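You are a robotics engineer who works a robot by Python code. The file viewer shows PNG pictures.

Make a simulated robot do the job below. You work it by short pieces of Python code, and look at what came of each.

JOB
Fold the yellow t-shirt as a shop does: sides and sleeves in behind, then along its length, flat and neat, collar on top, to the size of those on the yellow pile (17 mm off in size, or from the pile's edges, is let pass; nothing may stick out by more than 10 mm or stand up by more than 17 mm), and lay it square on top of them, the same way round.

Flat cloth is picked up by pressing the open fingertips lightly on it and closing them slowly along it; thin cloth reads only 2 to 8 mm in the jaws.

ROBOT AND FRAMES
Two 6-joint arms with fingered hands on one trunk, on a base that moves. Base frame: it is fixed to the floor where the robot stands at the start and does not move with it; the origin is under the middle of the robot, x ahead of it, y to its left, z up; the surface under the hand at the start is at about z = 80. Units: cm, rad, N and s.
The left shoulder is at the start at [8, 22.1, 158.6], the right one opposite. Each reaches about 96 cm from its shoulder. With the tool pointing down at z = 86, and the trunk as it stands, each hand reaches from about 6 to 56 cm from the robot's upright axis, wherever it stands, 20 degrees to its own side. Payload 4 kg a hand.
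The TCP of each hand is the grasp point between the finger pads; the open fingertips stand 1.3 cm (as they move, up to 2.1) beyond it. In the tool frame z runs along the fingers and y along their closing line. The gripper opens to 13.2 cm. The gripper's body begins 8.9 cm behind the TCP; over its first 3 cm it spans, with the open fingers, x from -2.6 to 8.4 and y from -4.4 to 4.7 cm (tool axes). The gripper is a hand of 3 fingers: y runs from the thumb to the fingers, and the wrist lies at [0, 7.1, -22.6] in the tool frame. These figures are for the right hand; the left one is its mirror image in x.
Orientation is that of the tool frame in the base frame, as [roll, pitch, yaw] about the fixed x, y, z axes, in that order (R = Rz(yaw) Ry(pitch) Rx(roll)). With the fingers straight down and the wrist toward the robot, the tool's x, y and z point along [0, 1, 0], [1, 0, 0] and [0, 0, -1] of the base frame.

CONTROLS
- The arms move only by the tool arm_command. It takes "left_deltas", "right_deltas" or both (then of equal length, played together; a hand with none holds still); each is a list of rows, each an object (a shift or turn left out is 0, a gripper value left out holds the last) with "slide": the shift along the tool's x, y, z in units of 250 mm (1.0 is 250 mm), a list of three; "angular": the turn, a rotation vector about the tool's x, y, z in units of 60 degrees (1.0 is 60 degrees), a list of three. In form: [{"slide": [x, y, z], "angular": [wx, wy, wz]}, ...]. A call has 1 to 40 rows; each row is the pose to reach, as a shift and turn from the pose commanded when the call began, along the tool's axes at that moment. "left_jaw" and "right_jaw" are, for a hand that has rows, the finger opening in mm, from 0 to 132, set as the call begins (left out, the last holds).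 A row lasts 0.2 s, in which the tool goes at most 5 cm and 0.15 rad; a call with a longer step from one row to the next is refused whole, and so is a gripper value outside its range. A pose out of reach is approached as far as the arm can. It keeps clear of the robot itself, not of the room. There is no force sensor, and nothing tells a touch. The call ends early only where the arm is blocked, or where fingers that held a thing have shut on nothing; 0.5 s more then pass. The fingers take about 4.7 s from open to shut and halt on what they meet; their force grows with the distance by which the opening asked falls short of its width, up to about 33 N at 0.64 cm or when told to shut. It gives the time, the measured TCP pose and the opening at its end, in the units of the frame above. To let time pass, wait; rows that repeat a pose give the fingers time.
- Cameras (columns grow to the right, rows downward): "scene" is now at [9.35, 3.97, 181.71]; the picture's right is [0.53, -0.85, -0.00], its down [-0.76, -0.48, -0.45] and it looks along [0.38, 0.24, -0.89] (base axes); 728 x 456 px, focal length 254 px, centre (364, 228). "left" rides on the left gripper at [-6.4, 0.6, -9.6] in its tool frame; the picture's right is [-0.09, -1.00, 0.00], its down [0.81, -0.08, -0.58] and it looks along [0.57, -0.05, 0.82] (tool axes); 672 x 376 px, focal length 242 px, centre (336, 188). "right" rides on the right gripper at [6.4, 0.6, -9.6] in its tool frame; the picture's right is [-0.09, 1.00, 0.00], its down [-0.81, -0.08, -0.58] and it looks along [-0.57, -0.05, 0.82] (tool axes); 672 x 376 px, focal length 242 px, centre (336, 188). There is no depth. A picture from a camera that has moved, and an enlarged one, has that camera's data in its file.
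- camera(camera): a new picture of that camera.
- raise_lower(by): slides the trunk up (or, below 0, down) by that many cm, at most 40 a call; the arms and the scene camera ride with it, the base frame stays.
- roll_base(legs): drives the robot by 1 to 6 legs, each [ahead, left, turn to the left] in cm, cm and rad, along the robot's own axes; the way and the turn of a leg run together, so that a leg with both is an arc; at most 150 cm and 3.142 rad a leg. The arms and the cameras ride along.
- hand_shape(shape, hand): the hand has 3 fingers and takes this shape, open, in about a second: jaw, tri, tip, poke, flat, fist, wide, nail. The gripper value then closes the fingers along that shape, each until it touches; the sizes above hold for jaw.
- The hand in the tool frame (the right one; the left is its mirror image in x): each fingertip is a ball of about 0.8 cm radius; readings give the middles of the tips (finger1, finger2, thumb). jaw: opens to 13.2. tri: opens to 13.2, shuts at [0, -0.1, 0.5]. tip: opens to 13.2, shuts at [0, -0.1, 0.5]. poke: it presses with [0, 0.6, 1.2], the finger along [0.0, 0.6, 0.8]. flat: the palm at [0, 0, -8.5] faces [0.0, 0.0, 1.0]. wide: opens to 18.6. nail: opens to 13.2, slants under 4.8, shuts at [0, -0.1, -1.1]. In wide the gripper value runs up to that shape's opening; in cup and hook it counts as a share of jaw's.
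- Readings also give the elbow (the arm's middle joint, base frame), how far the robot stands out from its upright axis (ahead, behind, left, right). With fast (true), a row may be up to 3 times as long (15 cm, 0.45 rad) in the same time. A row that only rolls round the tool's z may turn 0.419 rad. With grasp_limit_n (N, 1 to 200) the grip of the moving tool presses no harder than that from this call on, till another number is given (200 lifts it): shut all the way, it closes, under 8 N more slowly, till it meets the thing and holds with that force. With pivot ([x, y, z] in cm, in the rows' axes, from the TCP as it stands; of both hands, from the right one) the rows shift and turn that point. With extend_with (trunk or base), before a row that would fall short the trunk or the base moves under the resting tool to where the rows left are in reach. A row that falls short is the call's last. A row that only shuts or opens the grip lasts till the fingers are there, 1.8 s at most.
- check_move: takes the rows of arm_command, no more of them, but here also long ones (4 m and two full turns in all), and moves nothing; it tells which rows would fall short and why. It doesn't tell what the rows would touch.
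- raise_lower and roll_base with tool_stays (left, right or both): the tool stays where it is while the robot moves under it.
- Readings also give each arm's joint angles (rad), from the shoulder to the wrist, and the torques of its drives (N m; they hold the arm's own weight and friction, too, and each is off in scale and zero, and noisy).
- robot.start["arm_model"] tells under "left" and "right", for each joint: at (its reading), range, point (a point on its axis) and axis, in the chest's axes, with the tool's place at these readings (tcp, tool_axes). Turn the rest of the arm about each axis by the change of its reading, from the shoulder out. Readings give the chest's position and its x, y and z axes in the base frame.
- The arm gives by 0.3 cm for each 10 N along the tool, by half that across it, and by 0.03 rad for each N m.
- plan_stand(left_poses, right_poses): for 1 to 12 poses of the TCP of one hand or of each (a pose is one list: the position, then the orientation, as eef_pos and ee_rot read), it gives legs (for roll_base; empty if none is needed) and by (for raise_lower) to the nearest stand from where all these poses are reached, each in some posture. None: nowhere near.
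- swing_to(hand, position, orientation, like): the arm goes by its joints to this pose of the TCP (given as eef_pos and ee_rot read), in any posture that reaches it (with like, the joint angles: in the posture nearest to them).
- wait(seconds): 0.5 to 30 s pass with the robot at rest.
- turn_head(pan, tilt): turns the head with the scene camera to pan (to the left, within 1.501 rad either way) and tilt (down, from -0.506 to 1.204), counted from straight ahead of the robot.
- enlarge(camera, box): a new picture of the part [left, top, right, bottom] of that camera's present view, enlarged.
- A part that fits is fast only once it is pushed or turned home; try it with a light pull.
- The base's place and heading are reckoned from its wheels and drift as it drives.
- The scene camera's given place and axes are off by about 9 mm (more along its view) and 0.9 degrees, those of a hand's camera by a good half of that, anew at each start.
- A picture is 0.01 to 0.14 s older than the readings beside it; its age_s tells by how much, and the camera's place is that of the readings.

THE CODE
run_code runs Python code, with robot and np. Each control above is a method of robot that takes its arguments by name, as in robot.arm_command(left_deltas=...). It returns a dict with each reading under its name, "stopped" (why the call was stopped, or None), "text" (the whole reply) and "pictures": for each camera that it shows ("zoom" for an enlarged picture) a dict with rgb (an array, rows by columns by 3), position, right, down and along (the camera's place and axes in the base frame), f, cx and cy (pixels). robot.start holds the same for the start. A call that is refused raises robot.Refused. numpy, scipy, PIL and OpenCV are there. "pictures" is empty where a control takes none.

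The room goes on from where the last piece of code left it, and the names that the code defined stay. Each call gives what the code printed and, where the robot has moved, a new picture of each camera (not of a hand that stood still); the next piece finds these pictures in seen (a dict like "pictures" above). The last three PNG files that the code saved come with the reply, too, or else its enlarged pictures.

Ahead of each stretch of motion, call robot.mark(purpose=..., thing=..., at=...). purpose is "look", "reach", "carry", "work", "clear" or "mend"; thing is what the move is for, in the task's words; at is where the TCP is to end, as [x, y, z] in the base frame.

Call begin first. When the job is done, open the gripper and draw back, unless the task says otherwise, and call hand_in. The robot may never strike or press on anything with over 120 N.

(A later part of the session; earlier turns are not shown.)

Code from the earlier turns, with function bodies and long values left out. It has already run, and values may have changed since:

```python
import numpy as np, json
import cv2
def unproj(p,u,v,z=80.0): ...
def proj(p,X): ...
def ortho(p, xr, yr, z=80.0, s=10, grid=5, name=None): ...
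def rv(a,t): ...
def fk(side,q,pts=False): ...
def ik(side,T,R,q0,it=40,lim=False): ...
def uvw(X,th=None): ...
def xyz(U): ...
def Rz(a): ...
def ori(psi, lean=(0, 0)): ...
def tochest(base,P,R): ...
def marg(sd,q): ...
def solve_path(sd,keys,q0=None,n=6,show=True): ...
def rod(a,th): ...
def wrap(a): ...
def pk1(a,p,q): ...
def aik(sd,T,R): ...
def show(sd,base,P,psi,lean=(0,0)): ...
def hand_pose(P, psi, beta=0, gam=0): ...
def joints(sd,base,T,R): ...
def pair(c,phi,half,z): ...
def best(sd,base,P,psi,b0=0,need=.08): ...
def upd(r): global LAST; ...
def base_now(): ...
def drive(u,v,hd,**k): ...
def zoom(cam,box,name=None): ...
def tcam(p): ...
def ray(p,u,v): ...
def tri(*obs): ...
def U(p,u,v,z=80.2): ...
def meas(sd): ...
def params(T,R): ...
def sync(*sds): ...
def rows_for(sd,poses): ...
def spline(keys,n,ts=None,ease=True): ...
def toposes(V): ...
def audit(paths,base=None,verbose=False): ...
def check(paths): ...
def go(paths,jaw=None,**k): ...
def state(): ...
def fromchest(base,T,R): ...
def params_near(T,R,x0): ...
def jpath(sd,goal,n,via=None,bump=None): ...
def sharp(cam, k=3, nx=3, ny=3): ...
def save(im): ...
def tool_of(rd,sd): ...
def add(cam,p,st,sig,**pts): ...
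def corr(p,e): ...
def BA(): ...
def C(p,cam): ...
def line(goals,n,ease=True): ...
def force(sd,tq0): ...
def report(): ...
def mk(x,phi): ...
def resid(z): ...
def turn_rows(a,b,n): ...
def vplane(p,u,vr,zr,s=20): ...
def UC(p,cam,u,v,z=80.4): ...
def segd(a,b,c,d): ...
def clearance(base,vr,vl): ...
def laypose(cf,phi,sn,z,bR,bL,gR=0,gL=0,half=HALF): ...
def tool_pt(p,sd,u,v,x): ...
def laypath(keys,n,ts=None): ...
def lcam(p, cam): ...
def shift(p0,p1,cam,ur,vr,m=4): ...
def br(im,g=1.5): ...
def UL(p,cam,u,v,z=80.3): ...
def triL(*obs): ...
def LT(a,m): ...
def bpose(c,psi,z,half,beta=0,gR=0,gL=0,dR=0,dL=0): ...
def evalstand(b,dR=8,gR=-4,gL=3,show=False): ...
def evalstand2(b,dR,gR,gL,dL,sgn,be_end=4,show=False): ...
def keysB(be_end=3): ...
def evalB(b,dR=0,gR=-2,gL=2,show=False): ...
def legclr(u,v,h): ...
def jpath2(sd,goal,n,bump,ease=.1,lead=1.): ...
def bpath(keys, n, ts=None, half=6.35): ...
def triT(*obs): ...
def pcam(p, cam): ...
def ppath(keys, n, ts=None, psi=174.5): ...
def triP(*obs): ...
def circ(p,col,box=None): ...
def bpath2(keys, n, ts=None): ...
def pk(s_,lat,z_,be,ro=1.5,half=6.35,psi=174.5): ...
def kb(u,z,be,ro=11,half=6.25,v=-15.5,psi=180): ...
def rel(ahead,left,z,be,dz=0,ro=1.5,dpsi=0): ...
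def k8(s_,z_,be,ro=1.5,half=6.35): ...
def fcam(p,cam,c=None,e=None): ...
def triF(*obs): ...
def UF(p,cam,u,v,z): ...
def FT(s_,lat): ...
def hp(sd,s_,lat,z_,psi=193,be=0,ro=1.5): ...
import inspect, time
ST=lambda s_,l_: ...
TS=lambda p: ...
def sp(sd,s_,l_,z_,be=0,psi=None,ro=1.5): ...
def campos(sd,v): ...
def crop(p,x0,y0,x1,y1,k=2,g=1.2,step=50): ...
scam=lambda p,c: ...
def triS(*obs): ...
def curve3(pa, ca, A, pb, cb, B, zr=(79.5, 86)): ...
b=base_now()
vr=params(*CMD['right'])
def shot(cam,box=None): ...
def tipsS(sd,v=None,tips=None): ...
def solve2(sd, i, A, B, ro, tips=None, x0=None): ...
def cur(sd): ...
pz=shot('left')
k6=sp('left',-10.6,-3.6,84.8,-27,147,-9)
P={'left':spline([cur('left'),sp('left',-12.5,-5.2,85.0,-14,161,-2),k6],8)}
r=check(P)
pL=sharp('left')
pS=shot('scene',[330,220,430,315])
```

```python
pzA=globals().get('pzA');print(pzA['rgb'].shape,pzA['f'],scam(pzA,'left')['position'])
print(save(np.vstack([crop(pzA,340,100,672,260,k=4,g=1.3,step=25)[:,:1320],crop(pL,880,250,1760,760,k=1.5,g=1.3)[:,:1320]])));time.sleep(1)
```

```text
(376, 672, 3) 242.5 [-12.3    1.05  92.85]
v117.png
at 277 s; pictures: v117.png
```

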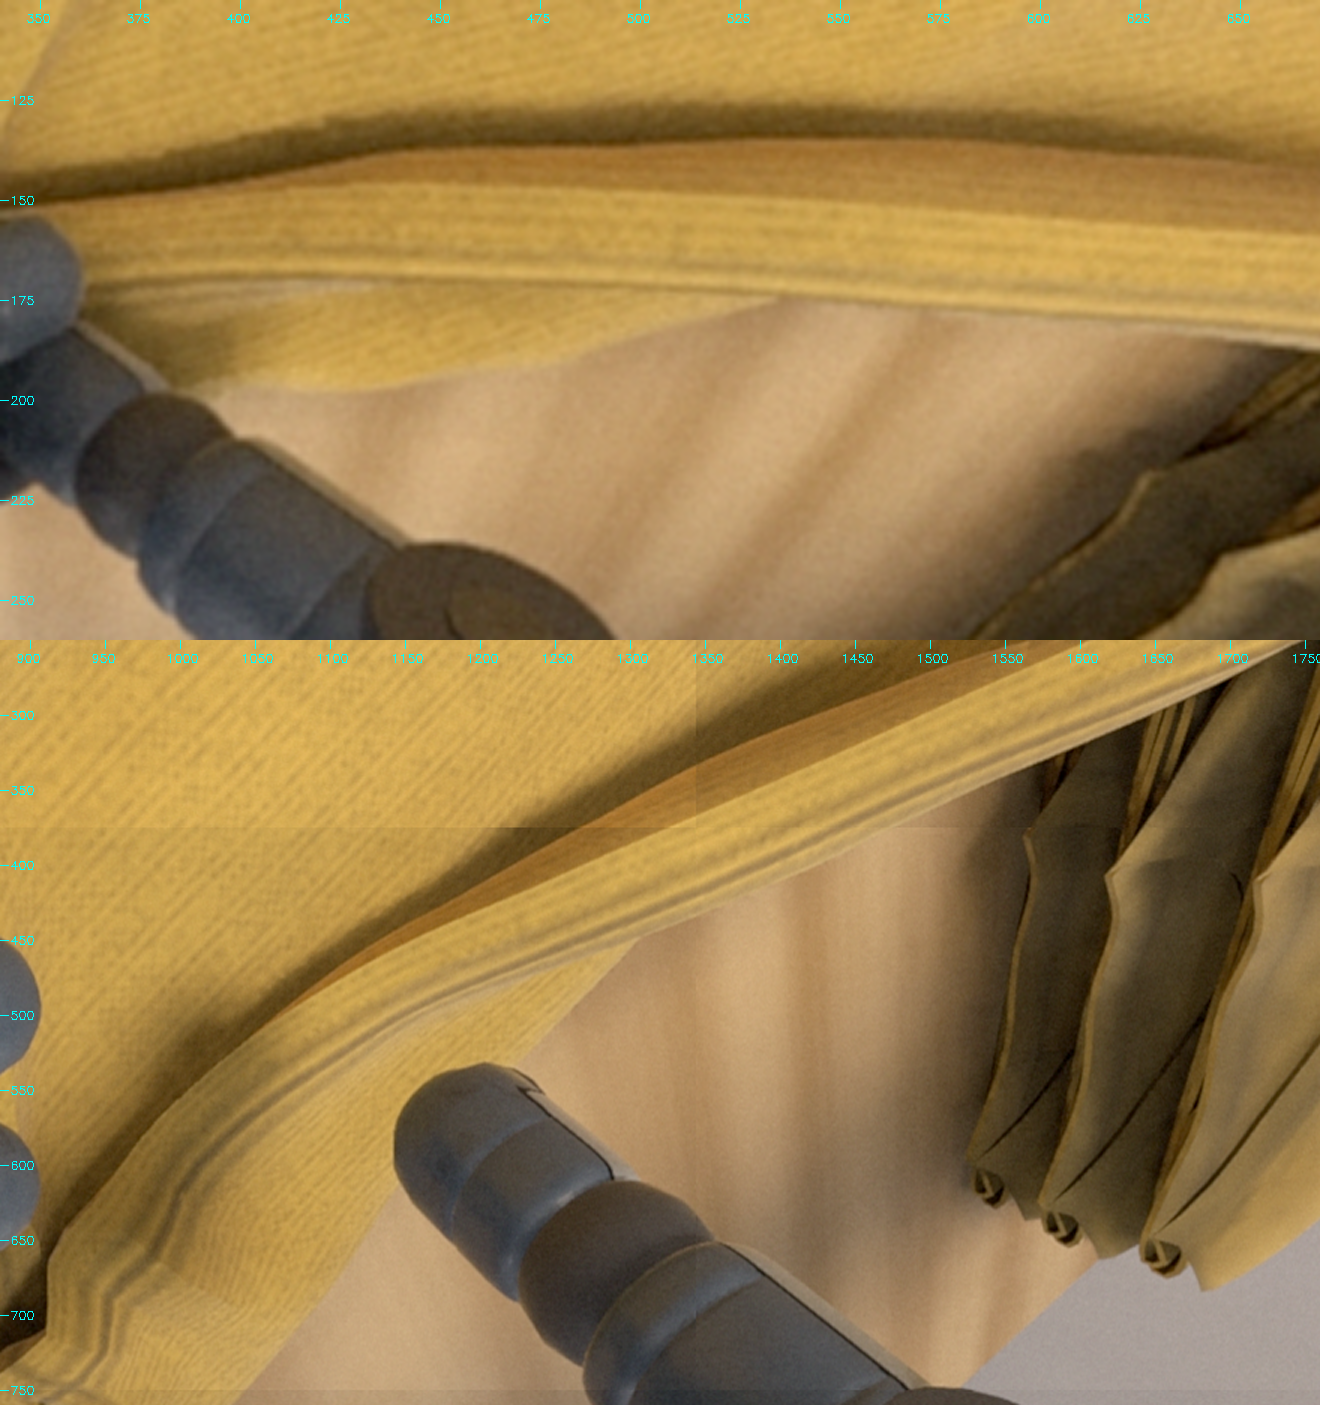

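```python
print('seam');curve3(pL,'left',[(1030,580),(1080,540),(1130,507),(1180,481),(1250,454),(1320,428),(1400,394)],pzA,'left',[(360,171),(375,170),(400,168.5),(425,168),(450,169),(500,171),(550,173.5),(600,178),(660,184)])
print('edge');curve3(pL,'left',[(1000,552),(1050,512),(1100,478),(1150,450),(1200,426),(1300,380)],pzA,'left',[(350,152),(375,150),(400,147.5),(425,146),(450,146),(500,148),(550,151),(600,154),(660,158)])
```

```text
seam
(1030, 580) [-10.4  -8.4  79.5] 6.3
(1080, 540) [-8.71 -8.73 79.5 ] 7.8
(1130, 507) [-7.11 -9.24 79.5 ] 8.1
(1180, 481) [-5.56 -9.95 79.5 ] 6.3
(1250, 454) [ -3.41 -11.28  79.5 ] 0.5
(1320, 428) [ -2.56 -10.08  81.75] 0.2
(1400, 394) [-1.16 -9.84 83.04] 0.1
edge
(1000, 552) [-10.4   -7.02  79.5 ] 3.8
(1050, 512) [-8.79 -7.32 79.5 ] 4.4
(1100, 478) [-7.25 -7.77 79.5 ] 4.0
(1150, 450) [-5.75 -8.37 79.5 ] 2.6
(1200, 426) [-4.24 -9.09 79.5 ] 0.6
(1300, 380) [-2.1  -9.01 81.12] 0.4
at 277 s; pictures: none, as the robot has not moved
```

```python
print(scam(pS,'scene')['position'])
for name,pts in (('seam',[(950,705),(985,650),(1030,580),(1080,540),(1130,507),(1180,481),(1250,454),(1320,428)]),('edge',[(912,665),(960,598),(1000,552),(1050,512),(1100,478),(1150,450),(1200,426),(1300,380)])):
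    print(name)
    for a in pts:
        o=[]
        for z_ in (81,82,83,84):
            X=unproj(scam(pL,'left'),*a,z_);uv,_=proj(scam(pS,'scene'),X[None]);Y=unproj(scam(pS,'scene'),*uv[0],81)
            o.append('z%d (%.1f,%.1f)->S(%.1f,%.1f)'%(z_,X[0],X[1],Y[0],Y[1]))
        print(a,' '.join(o))
```

```text
[-41.53   8.93 163.18]
seam
(950, 705) z81 (-14.0,-7.9)->S(-14.0,-7.9) z82 (-13.7,-7.0)->S(-13.3,-7.2) z83 (-13.4,-6.0)->S(-12.7,-6.4) z84 (-13.2,-5.1)->S(-12.1,-5.6)
(985, 650) z81 (-12.4,-7.5)->S(-12.4,-7.5) z82 (-12.2,-6.6)->S(-11.9,-6.8) z83 (-12.1,-5.7)->S(-11.3,-6.1) z84 (-11.9,-4.8)->S(-10.8,-5.3)
(1030, 580) z81 (-10.4,-7.1)->S(-10.4,-7.1) z82 (-10.4,-6.2)->S(-10.0,-6.4) z83 (-10.4,-5.3)->S(-9.7,-5.7) z84 (-10.4,-4.4)->S(-9.3,-4.9)
(1080, 540) z81 (-8.9,-7.4)->S(-8.9,-7.4) z82 (-9.0,-6.5)->S(-8.6,-6.7) z83 (-9.2,-5.6)->S(-8.3,-5.9) z84 (-9.3,-4.7)->S(-8.1,-5.2)
(1130, 507) z81 (-7.5,-7.8)->S(-7.5,-7.8) z82 (-7.7,-6.9)->S(-7.3,-7.1) z83 (-7.9,-5.9)->S(-7.1,-6.3) z84 (-8.2,-5.0)->S(-6.9,-5.5)
(1180, 481) z81 (-6.1,-8.5)->S(-6.1,-8.5) z82 (-6.4,-7.5)->S(-6.0,-7.7) z83 (-6.8,-6.5)->S(-5.9,-6.9) z84 (-7.1,-5.5)->S(-5.8,-6.0)
(1250, 454) z81 (-4.1,-9.7)->S(-4.1,-9.7) z82 (-4.6,-8.6)->S(-4.2,-8.8) z83 (-5.1,-7.5)->S(-4.2,-7.9) z84 (-5.6,-6.4)->S(-4.3,-7.0)
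(1320, 428) z81 (-2.1,-11.0)->S(-2.1,-11.0) z82 (-2.7,-9.8)->S(-2.2,-10.0) z83 (-3.4,-8.6)->S(-2.4,-9.0) z84 (-4.0,-7.4)->S(-2.6,-8.0)
edge
(912, 665) z81 (-13.7,-6.2)->S(-13.7,-6.2) z82 (-13.4,-5.4)->S(-13.1,-5.6) z83 (-13.2,-4.6)->S(-12.5,-4.9) z84 (-12.9,-3.8)->S(-11.8,-4.3)
(960, 598) z81 (-11.8,-5.9)->S(-11.8,-5.9) z82 (-11.7,-5.1)->S(-11.3,-5.3) z83 (-11.6,-4.3)->S(-10.8,-4.7) z84 (-11.5,-3.5)->S(-10.4,-4.0)
(1000, 552) z81 (-10.4,-5.8)->S(-10.4,-5.8) z82 (-10.4,-5.1)->S(-10.0,-5.2) z83 (-10.4,-4.3)->S(-9.7,-4.6) z84 (-10.4,-3.5)->S(-9.3,-4.0)
(1050, 512) z81 (-9.0,-6.1)->S(-9.0,-6.1) z82 (-9.1,-5.3)->S(-8.7,-5.5) z83 (-9.2,-4.5)->S(-8.4,-4.8) z84 (-9.3,-3.7)->S(-8.1,-4.2)
(1100, 478) z81 (-7.6,-6.5)->S(-7.6,-6.5) z82 (-7.8,-5.7)->S(-7.4,-5.9) z83 (-8.0,-4.8)->S(-7.2,-5.2) z84 (-8.3,-4.0)->S(-7.0,-4.5)
(1150, 450) z81 (-6.2,-7.0)->S(-6.2,-7.1) z82 (-6.6,-6.2)->S(-6.1,-6.4) z83 (-6.9,-5.3)->S(-6.0,-5.6) z84 (-7.2,-4.4)->S(-5.9,-4.9)
(1200, 426) z81 (-4.9,-7.7)->S(-4.9,-7.7) z82 (-5.3,-6.8)->S(-4.9,-7.0) z83 (-5.8,-5.8)->S(-4.9,-6.2) z84 (-6.2,-4.9)->S(-4.9,-5.4)
(1300, 380) z81 (-2.0,-9.1)->S(-2.0,-9.1) z82 (-2.7,-8.1)->S(-2.2,-8.3) z83 (-3.3,-7.1)->S(-2.4,-7.5) z84 (-4.0,-6.0)->S(-2.6,-6.6)
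at 277 s; pictures: none, as the robot has not moved
```

```python
t22=[[-1.2,1.85,.5],[1.2,1.85,.5],[0,-1.95,.42]]
def at_fingers(sd,F,psi,be,ro,tips):
    v=np.array(sp(sd,F[0],F[1],F[2],be,psi,ro));t=tipsS(sd,v,tips);d=np.array(F)-t[:2].mean(0)
    return sp(sd,F[0]+d[0],F[1]+d[1],F[2]+d[2],be,psi,ro)
a1=at_fingers('left',(13.4,-5.6,84.3),176,-24,2,t22);a2=at_fingers('left',(13.6,-5.7,81.6),176,-24,2,t22);a3=at_fingers('left',(16.2,-6.8,81.52),176,-24,2,t22)
for a in (a1,a2,a3): print(tipsS('left',a,t22).round(1).tolist(),clearance(b,vr,a))
P={'left':spline([cur('left'),sp('left',0,-3,88.5,-25,166,-2),a1],12,[0,.5,1])};audit(P);r=check(P);assert 'every row' in r['text']
cl=[float(clearance(b,vr,v)[0]) for v in P['left']];print(cl);assert min(cl)>12
robot.mark(purpose='mend',thing='yellow t-shirt',at=[float(x) for x in xyz(a1[:3])])
go(P,jaw=22);print(tipsS('left'))
pL=sharp('left');print(save(br(pL['rgb'],1.3)[0:1000,400:1800]));print(save(ortho(scam(pL,'left'),(4,24),(-14,6),z=81.3,s=40,grid=2)));time.sleep(1)
```

```text
[[13.8, -4.5, 84.3], [13.0, -6.7, 84.3], [16.7, -6.6, 85.9]] (np.float64(14.8), [0.04, 0.0, 0.52, 0.0])
[[14.0, -4.6, 81.6], [13.2, -6.8, 81.6], [16.9, -6.7, 83.2]] (np.float64(16.0), [0.04, 0.0, 0.61, 0.0])
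[[16.6, -5.7, 81.5], [15.8, -7.9, 81.6], [19.5, -7.8, 83.1]] (np.float64(15.0), [0.04, 0.0, 0.67, 0.0])
left n 12 step 3.56 cm 0.068 rad min marg 0.31 at 0 over 0.0 dq 0.12 end [-0.5   0.39  1.22 -0.55 -0.59 -2.48]
every row is in reach
left fingertips at the last pose, as now bent (base frame): [[73.4, 21.8, 83.9], [73.8, 19.4, 84.0], [78.5, 21.5, 86.3]]
[19.5, 19.4, 19.2, 19.1, 19.0, 18.9, 18.7, 18.1, 16.5, 15.5, 15.0, 14.8]
[[13.81 -4.36 84.17]
 [13.03 -6.6  84.25]
 [16.72 -6.55 85.88]]
v118.png
v119.png
at 280 s; pictures: scene, left, v118.png, v119.png
```

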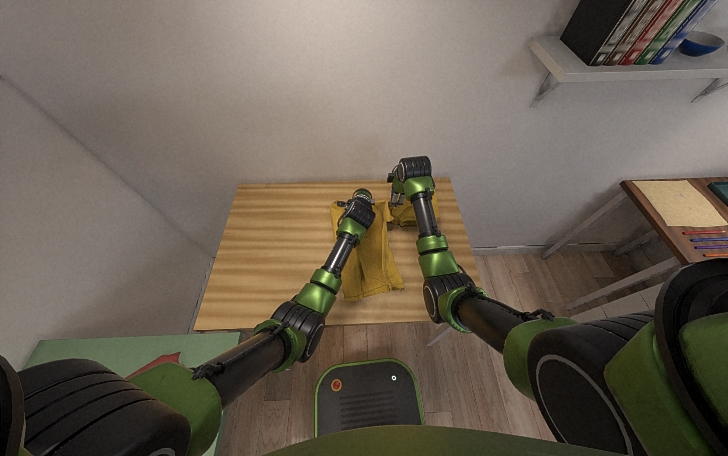

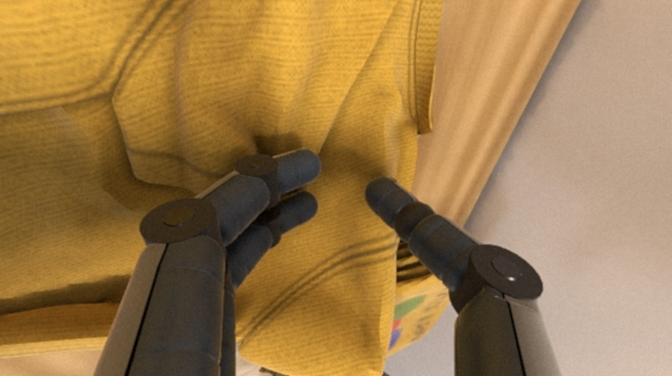

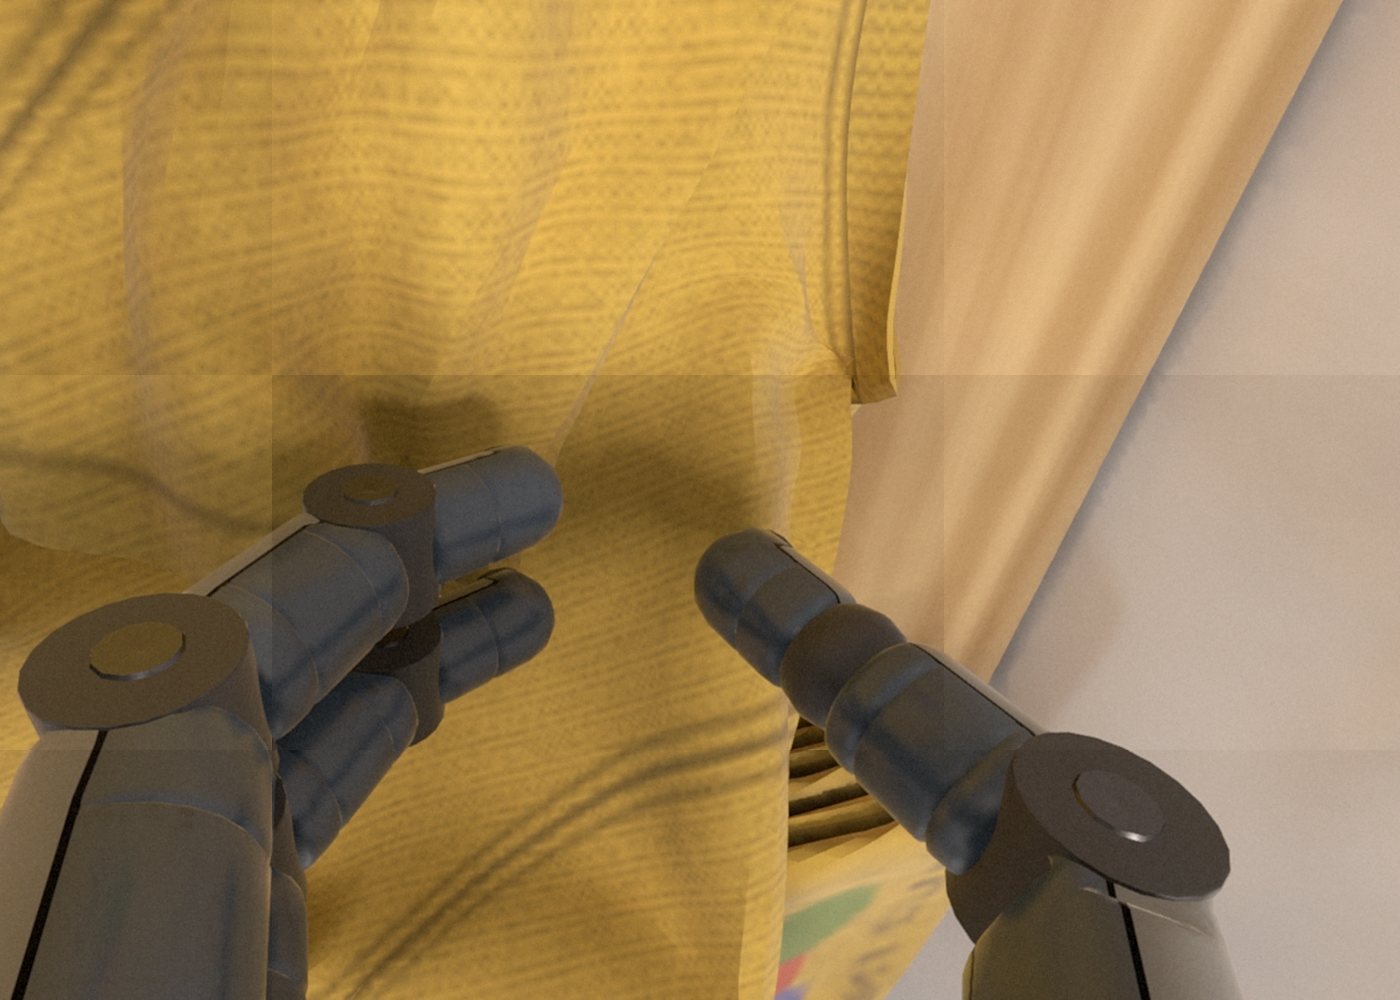

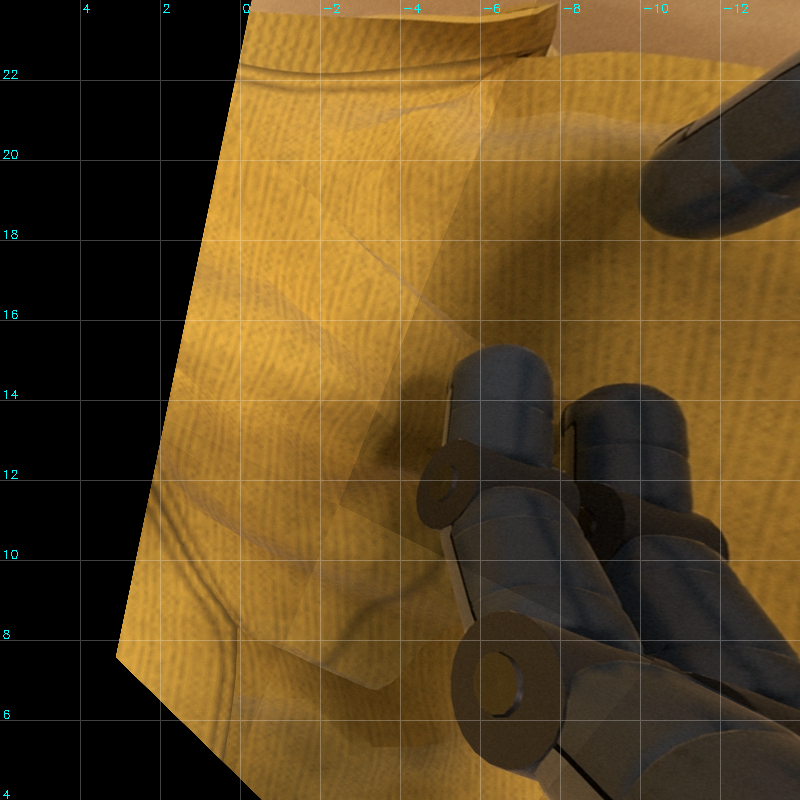

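```python
a2=at_fingers('left',(13.5,-5.6,81.65),176,-24,2,t22);a2b=at_fingers('left',(14.0,-5.8,81.52),176,-24,2,t22);a3=at_fingers('left',(16.3,-6.7,81.5),176,-24,2,t22);a4=at_fingers('left',(16.7,-6.6,84.0),176,-24,2,t22)
park=sp('left',15,20,91,-6,190,8)
P={'left':spline([cur('left'),a2,a2b,a3,a4,sp('left',17.5,2,90,-16,182,5),park],24,[0,.15,.2,.42,.54,.72,1],ease=False)};audit(P);r=check(P);assert 'every row' in r['text']
cl=[float(clearance(b,vr,v)[0]) for v in P['left']];print(cl);assert min(cl)>12
robot.mark(purpose='mend',thing='yellow t-shirt',at=[float(x) for x in xyz(park[:3])])
go(P)
pS=shot('scene',[310,190,430,315]);pz=shot('scene',[322,192,412,262]);pL=sharp('left')
print(save(np.hstack([ortho(scam(pS,'scene'),(-20,28),(-16,16),z=81,s=20,grid=2),br(pL['rgb'],1.3)[168:1128,400:1600]])))
print(save(br(cv2.resize(pz['rgb'],None,fx=2,fy=2,interpolation=cv2.INTER_CUBIC),1.4)));time.sleep(1)
```

```text
left n 24 step 3.04 cm 0.052 rad min marg 0.01 at 23 over 0.0 dq 0.10 end [-0.    0.28  1.67  0.04 -1.13 -3.  ]
every row is in reach
left fingertips at the last pose, as now bent (base frame): [[61.7, 44.5, 90.7], [62.6, 42.3, 91.0], [65.7, 45.0, 91.3]]
[15.3, 15.7, 16.0, 16.1, 15.9, 15.7, 15.5, 15.3, 15.2, 15.1, 14.9, 14.4, 14.1, 14.5, 16.1, 18.4, 21.0, 23.4, 25.8, 28.3, 31.0, 33.8, 36.6, 39.6]
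v120.png
v121.png
at 285 s; pictures: scene, left, v120.png, v121.png
```

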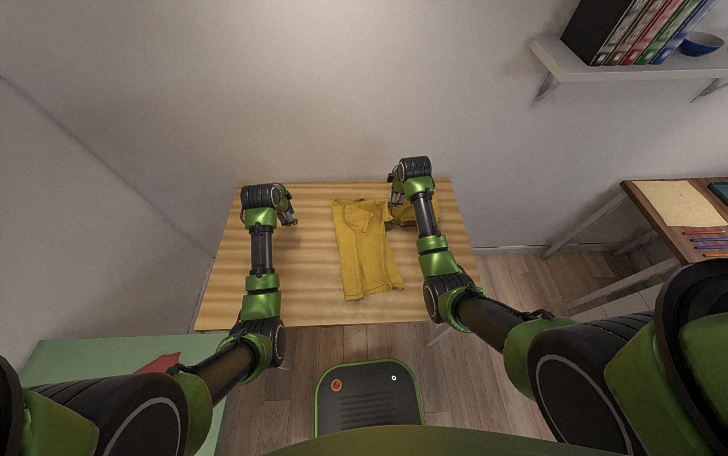

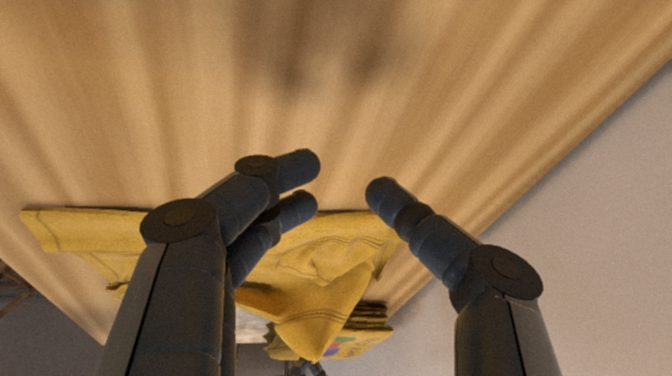

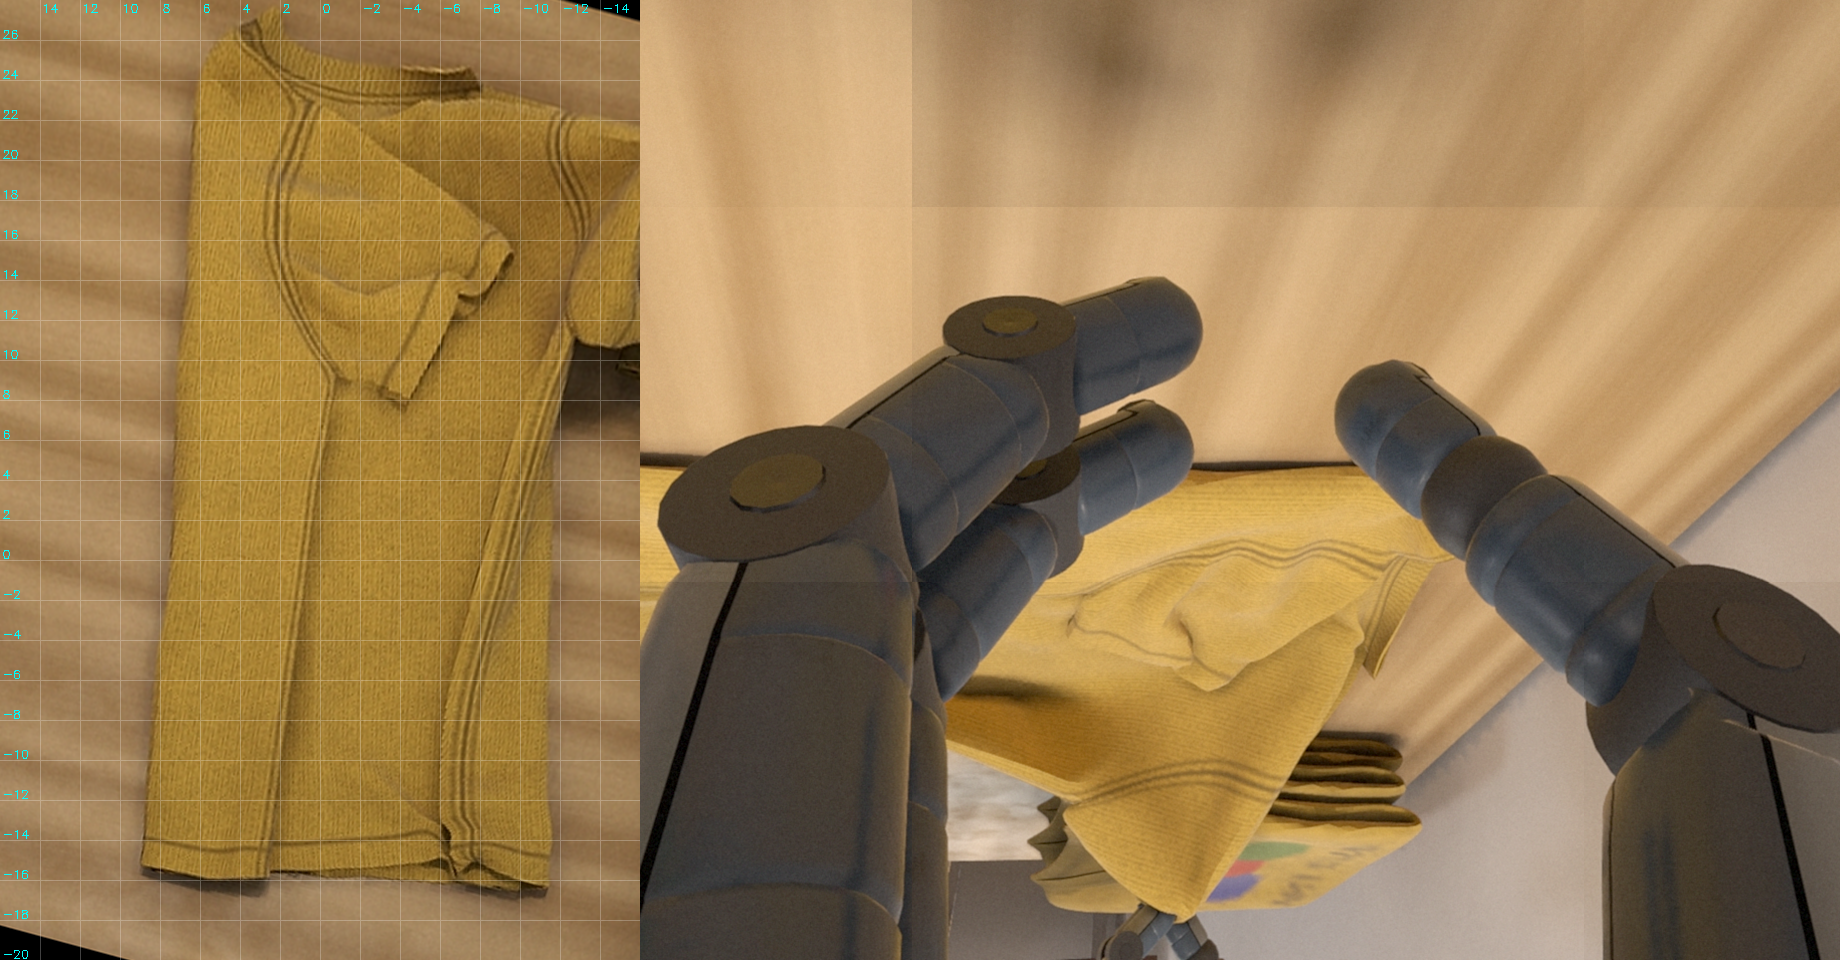

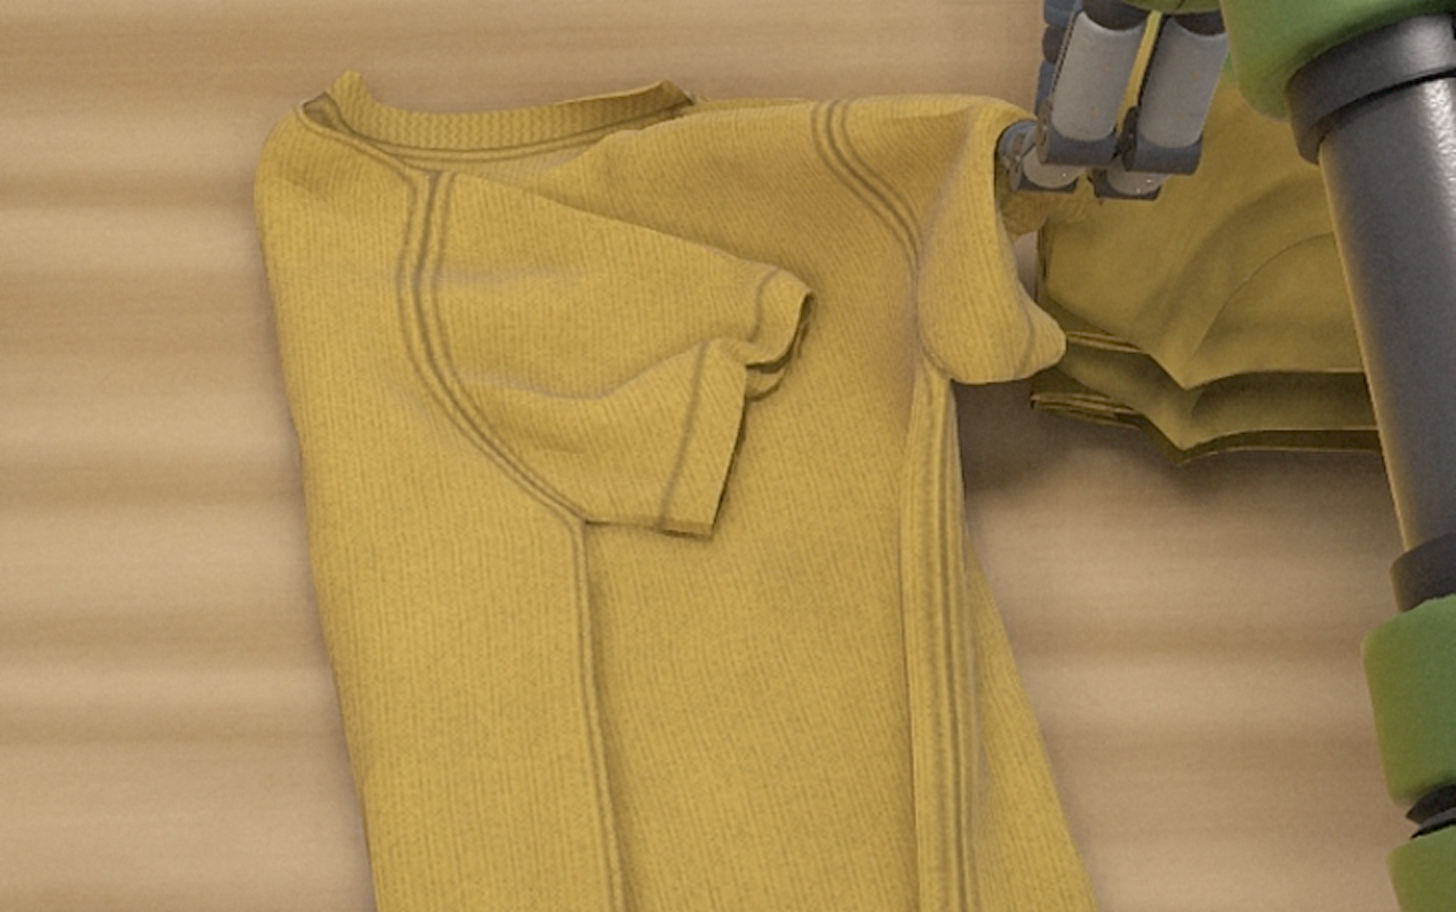

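```python
ks=[sp('right',12.6,-10,92.2,0,170,4),sp('right',13.2,-3.2,90.4,0,156,-2),sp('right',13.4,0.0,86.5,0,146,-5),sp('right',13.4,1.0,83.6,0,142,-6)]
P={'right':spline([cur('right')]+ks,16,[0,.27,.57,.82,1])};audit(P);r=check(P);assert 'every row' in r['text']
cl=[float(clearance(b,v,cur('left'))[0]) for v in P['right']];print(cl);assert min(cl)>12
robot.mark(purpose='mend',thing='yellow t-shirt',at=[float(x) for x in xyz(ks[-1][:3])])
go(P)
pS=shot('scene',[310,190,430,315]);pL=sharp('left');pR=sharp('right')
print(save(np.hstack([ortho(scam(pS,'scene'),(-20,28),(-16,16),z=81,s=20,grid=2),br(pL['rgb'],1.3)[168:1128,400:1600]])))
print(save(br(pR['rgb'],1.3)));time.sleep(1)
```

```text
right n 16 step 2.44 cm 0.092 rad min marg 0.07 at 0 over 0.0 dq 0.13 end [-0.49  0.76  0.68 -0.71 -1.34 -1.82]
every row is in reach
right fingertips at the last pose, as now bent (base frame): [[70.3, 25.8, 83.7], [71.3, 27.9, 83.4], [71.9, 26.4, 83.6]]
[38.9, 38.1, 37.0, 35.5, 33.6, 31.0, 27.5, 23.8, 20.9, 18.6, 16.9, 15.9, 15.2, 14.7, 14.5, 14.3]
v122.png
v123.png
at 289 s; pictures: scene, right, v122.png
```

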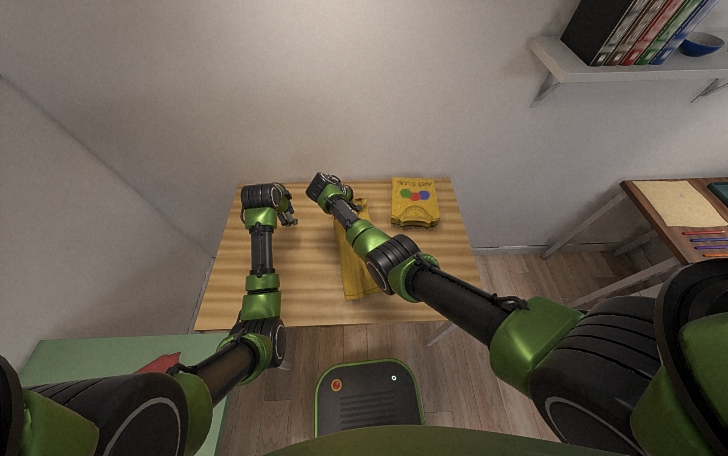

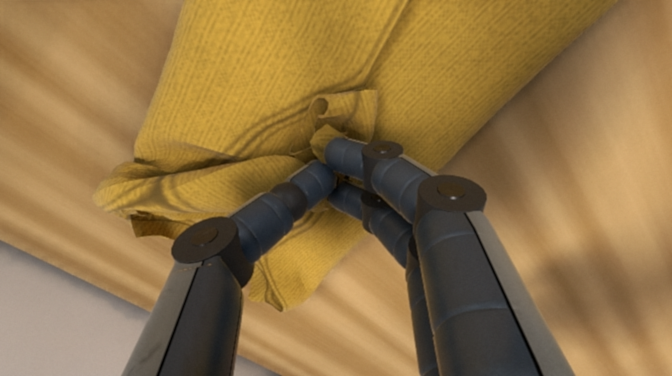

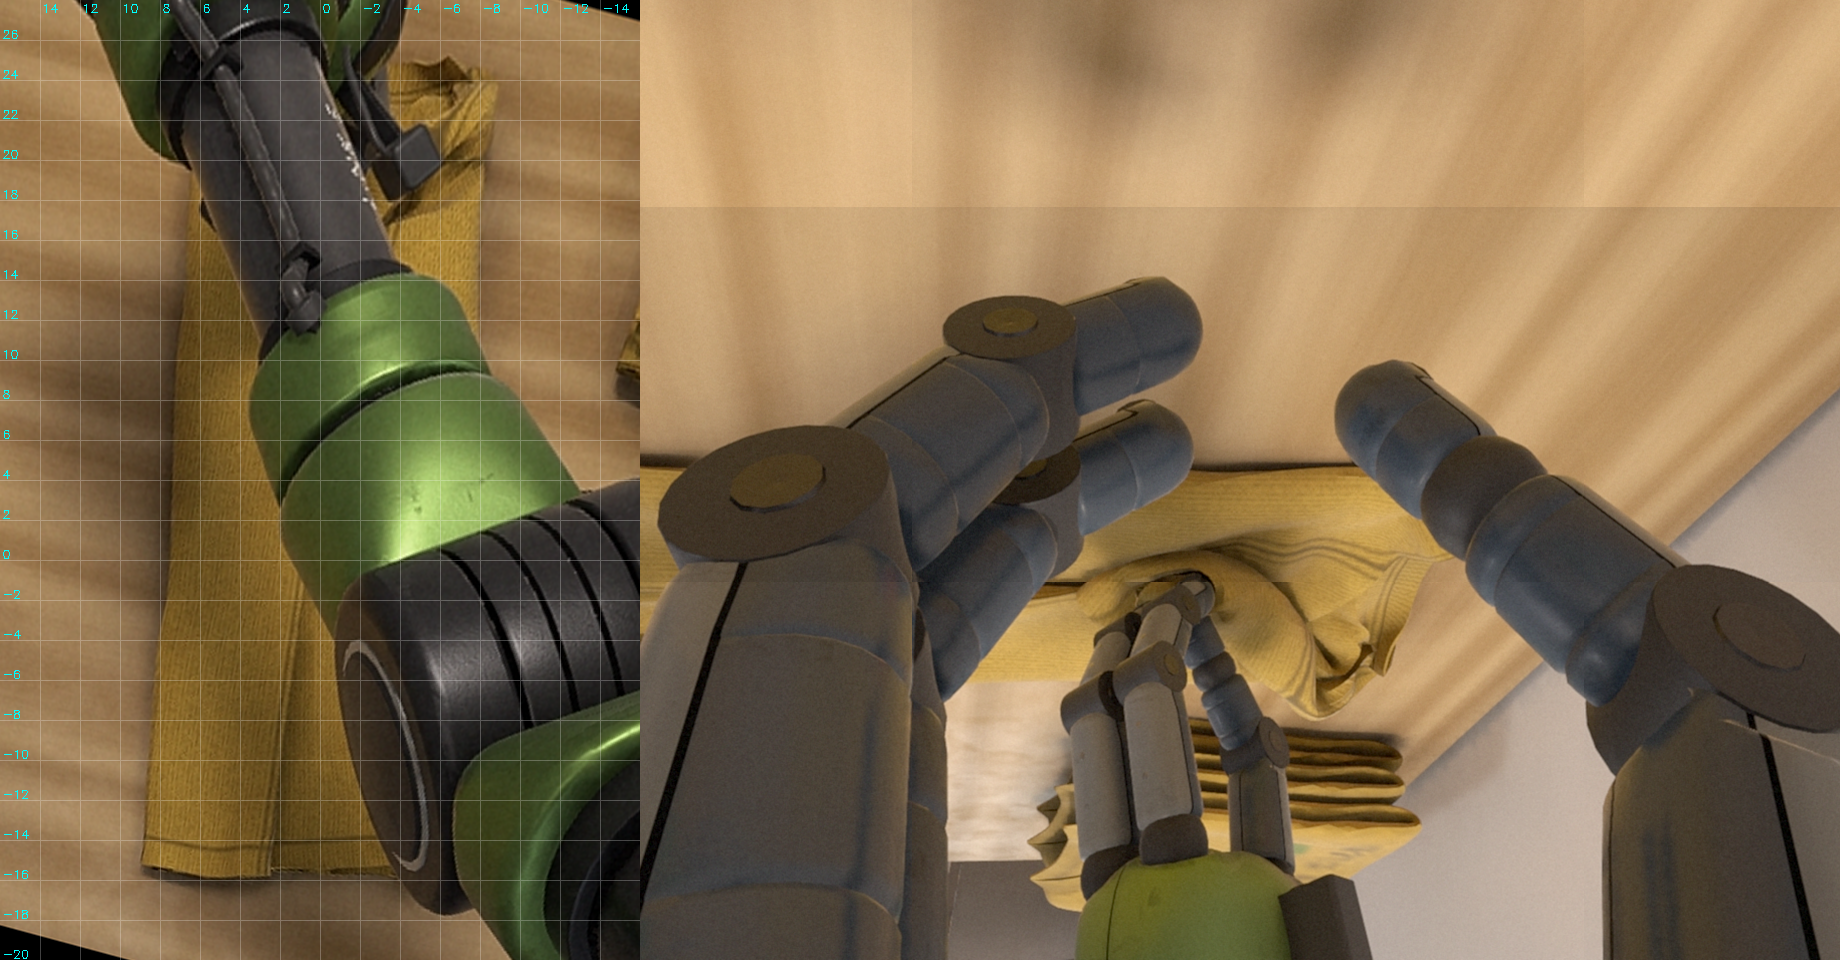

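View /workdir/runs/start0/v123.png

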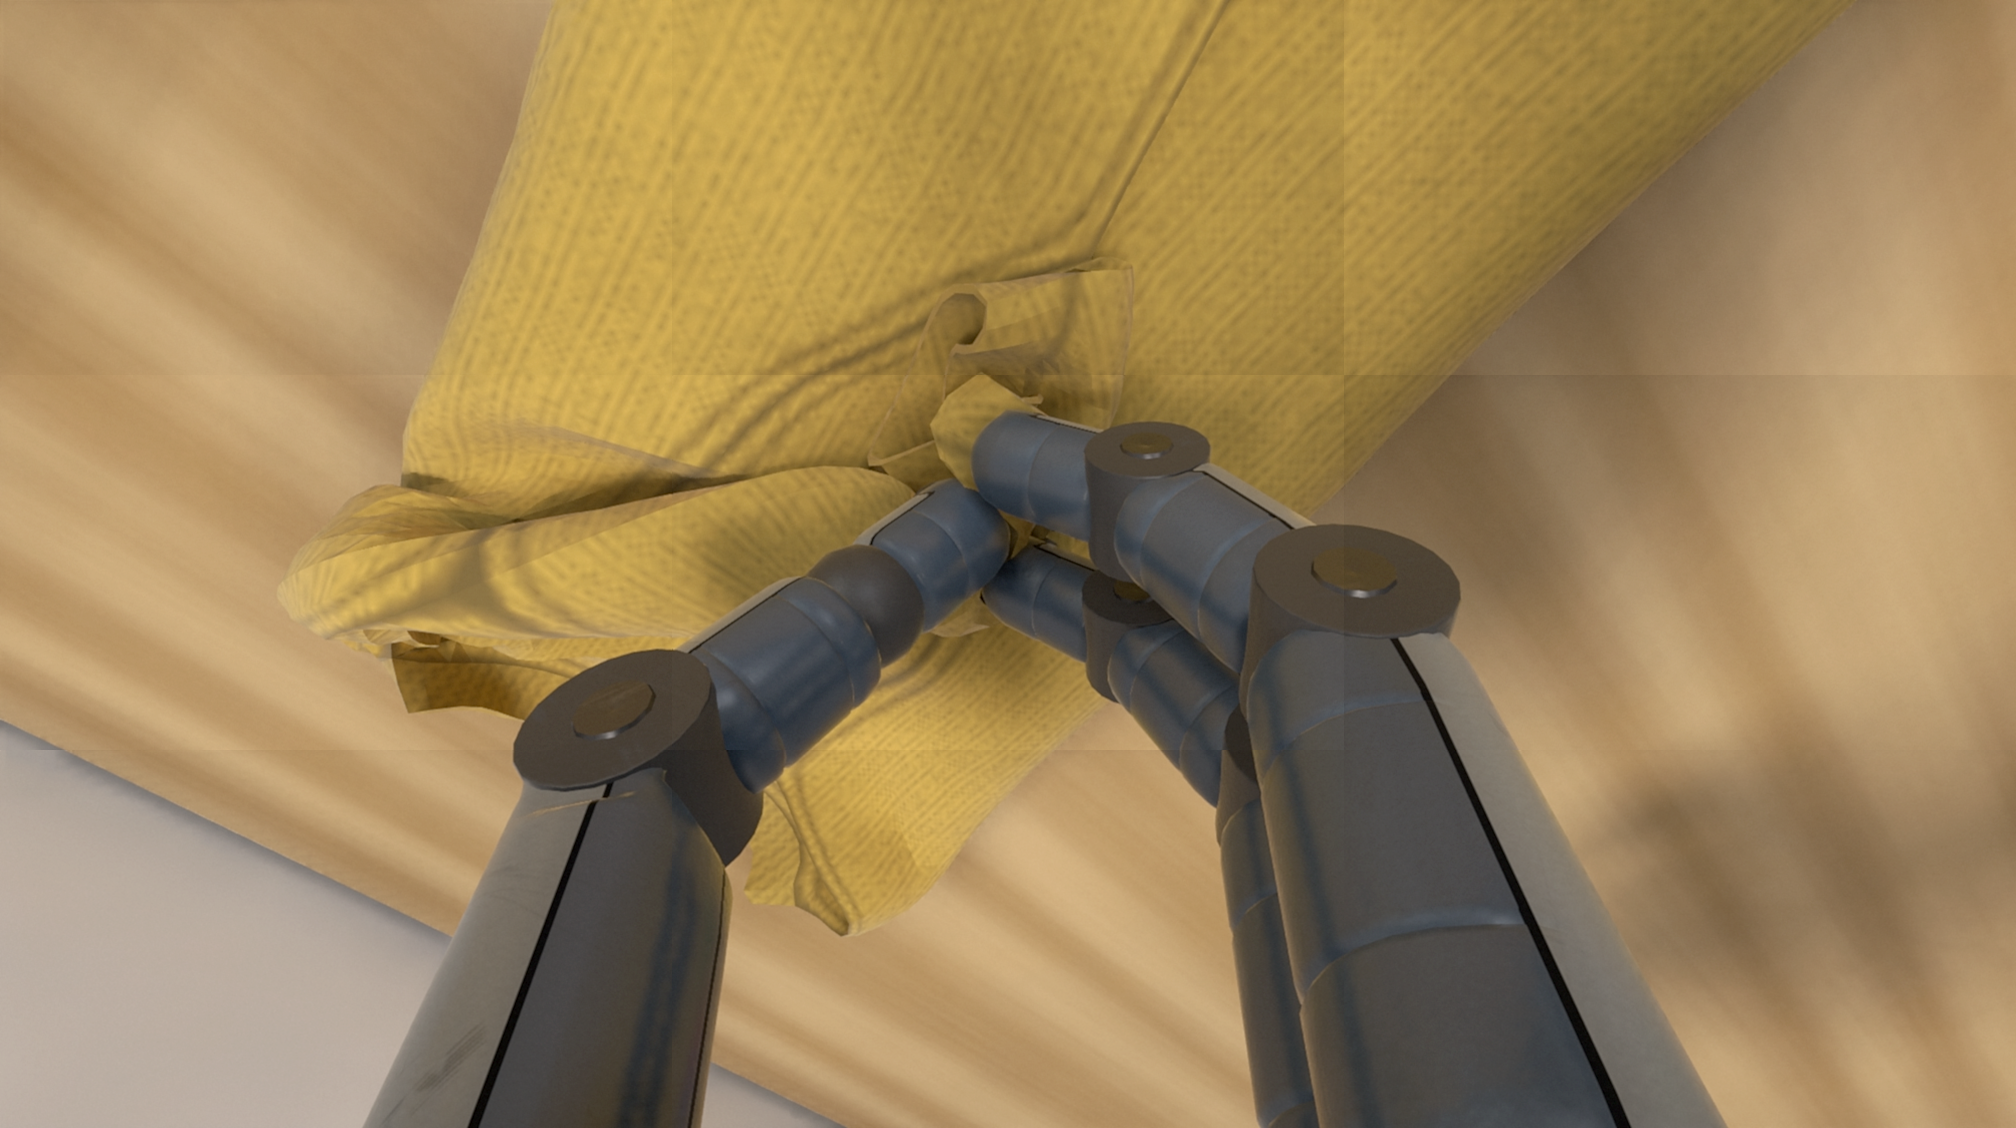

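```python
print(scam(pR,'right')['position'])
print(save(ortho(scam(pR,'right'),(-8,28),(-16,12),z=81,s=28,grid=2)))
pz=shot('left',[240,190,420,320]);print(save(cv2.resize(br(pz['rgb'],1.3),None,fx=2,fy=2,interpolation=cv2.INTER_CUBIC)));time.sleep(1)
```

```text
[ 8.74 -1.43 94.32]
v124.png
v125.png
at 289 s; pictures: v124.png, v125.png
```

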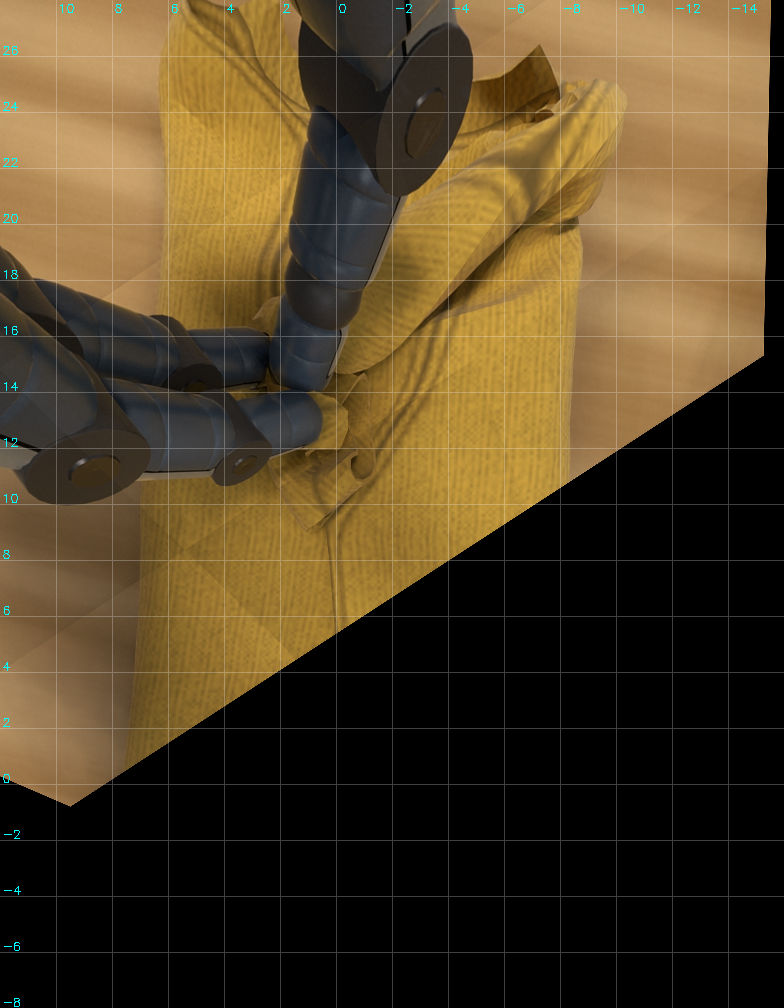

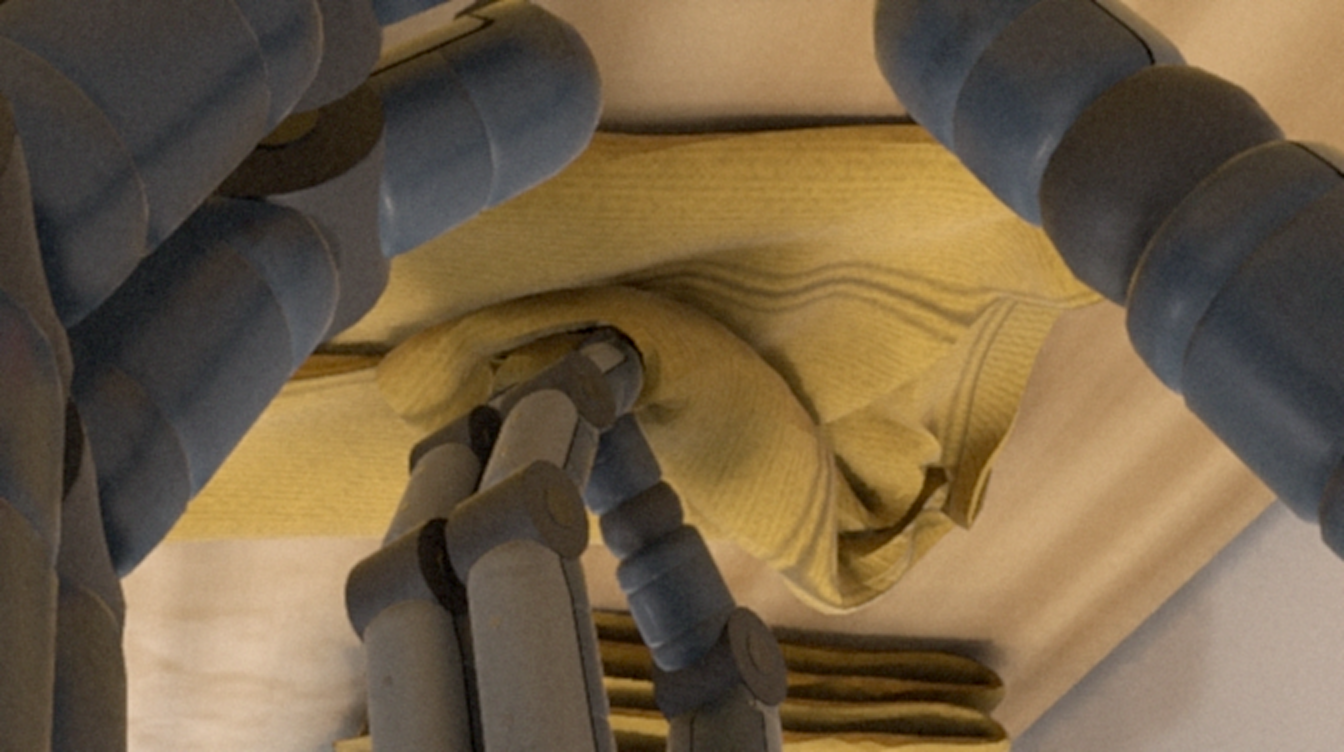

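```python
pz=shot('left',[10,190,170,310]);print(save(cv2.resize(br(pz['rgb'],1.3),None,fx=2,fy=2,interpolation=cv2.INTER_CUBIC)))
pz2=shot('right',[70,140,230,250]);print(save(cv2.resize(br(pz2['rgb'],1.4),None,fx=2,fy=2,interpolation=cv2.INTER_CUBIC)))
print(save(ortho(scam(pz,'left'),(-20,8),(-16,12),z=81,s=25,grid=2)));time.sleep(1)
```

```text
v126.png
v127.png
v128.png
at 289 s; pictures: v126.png, v127.png, v128.png
```

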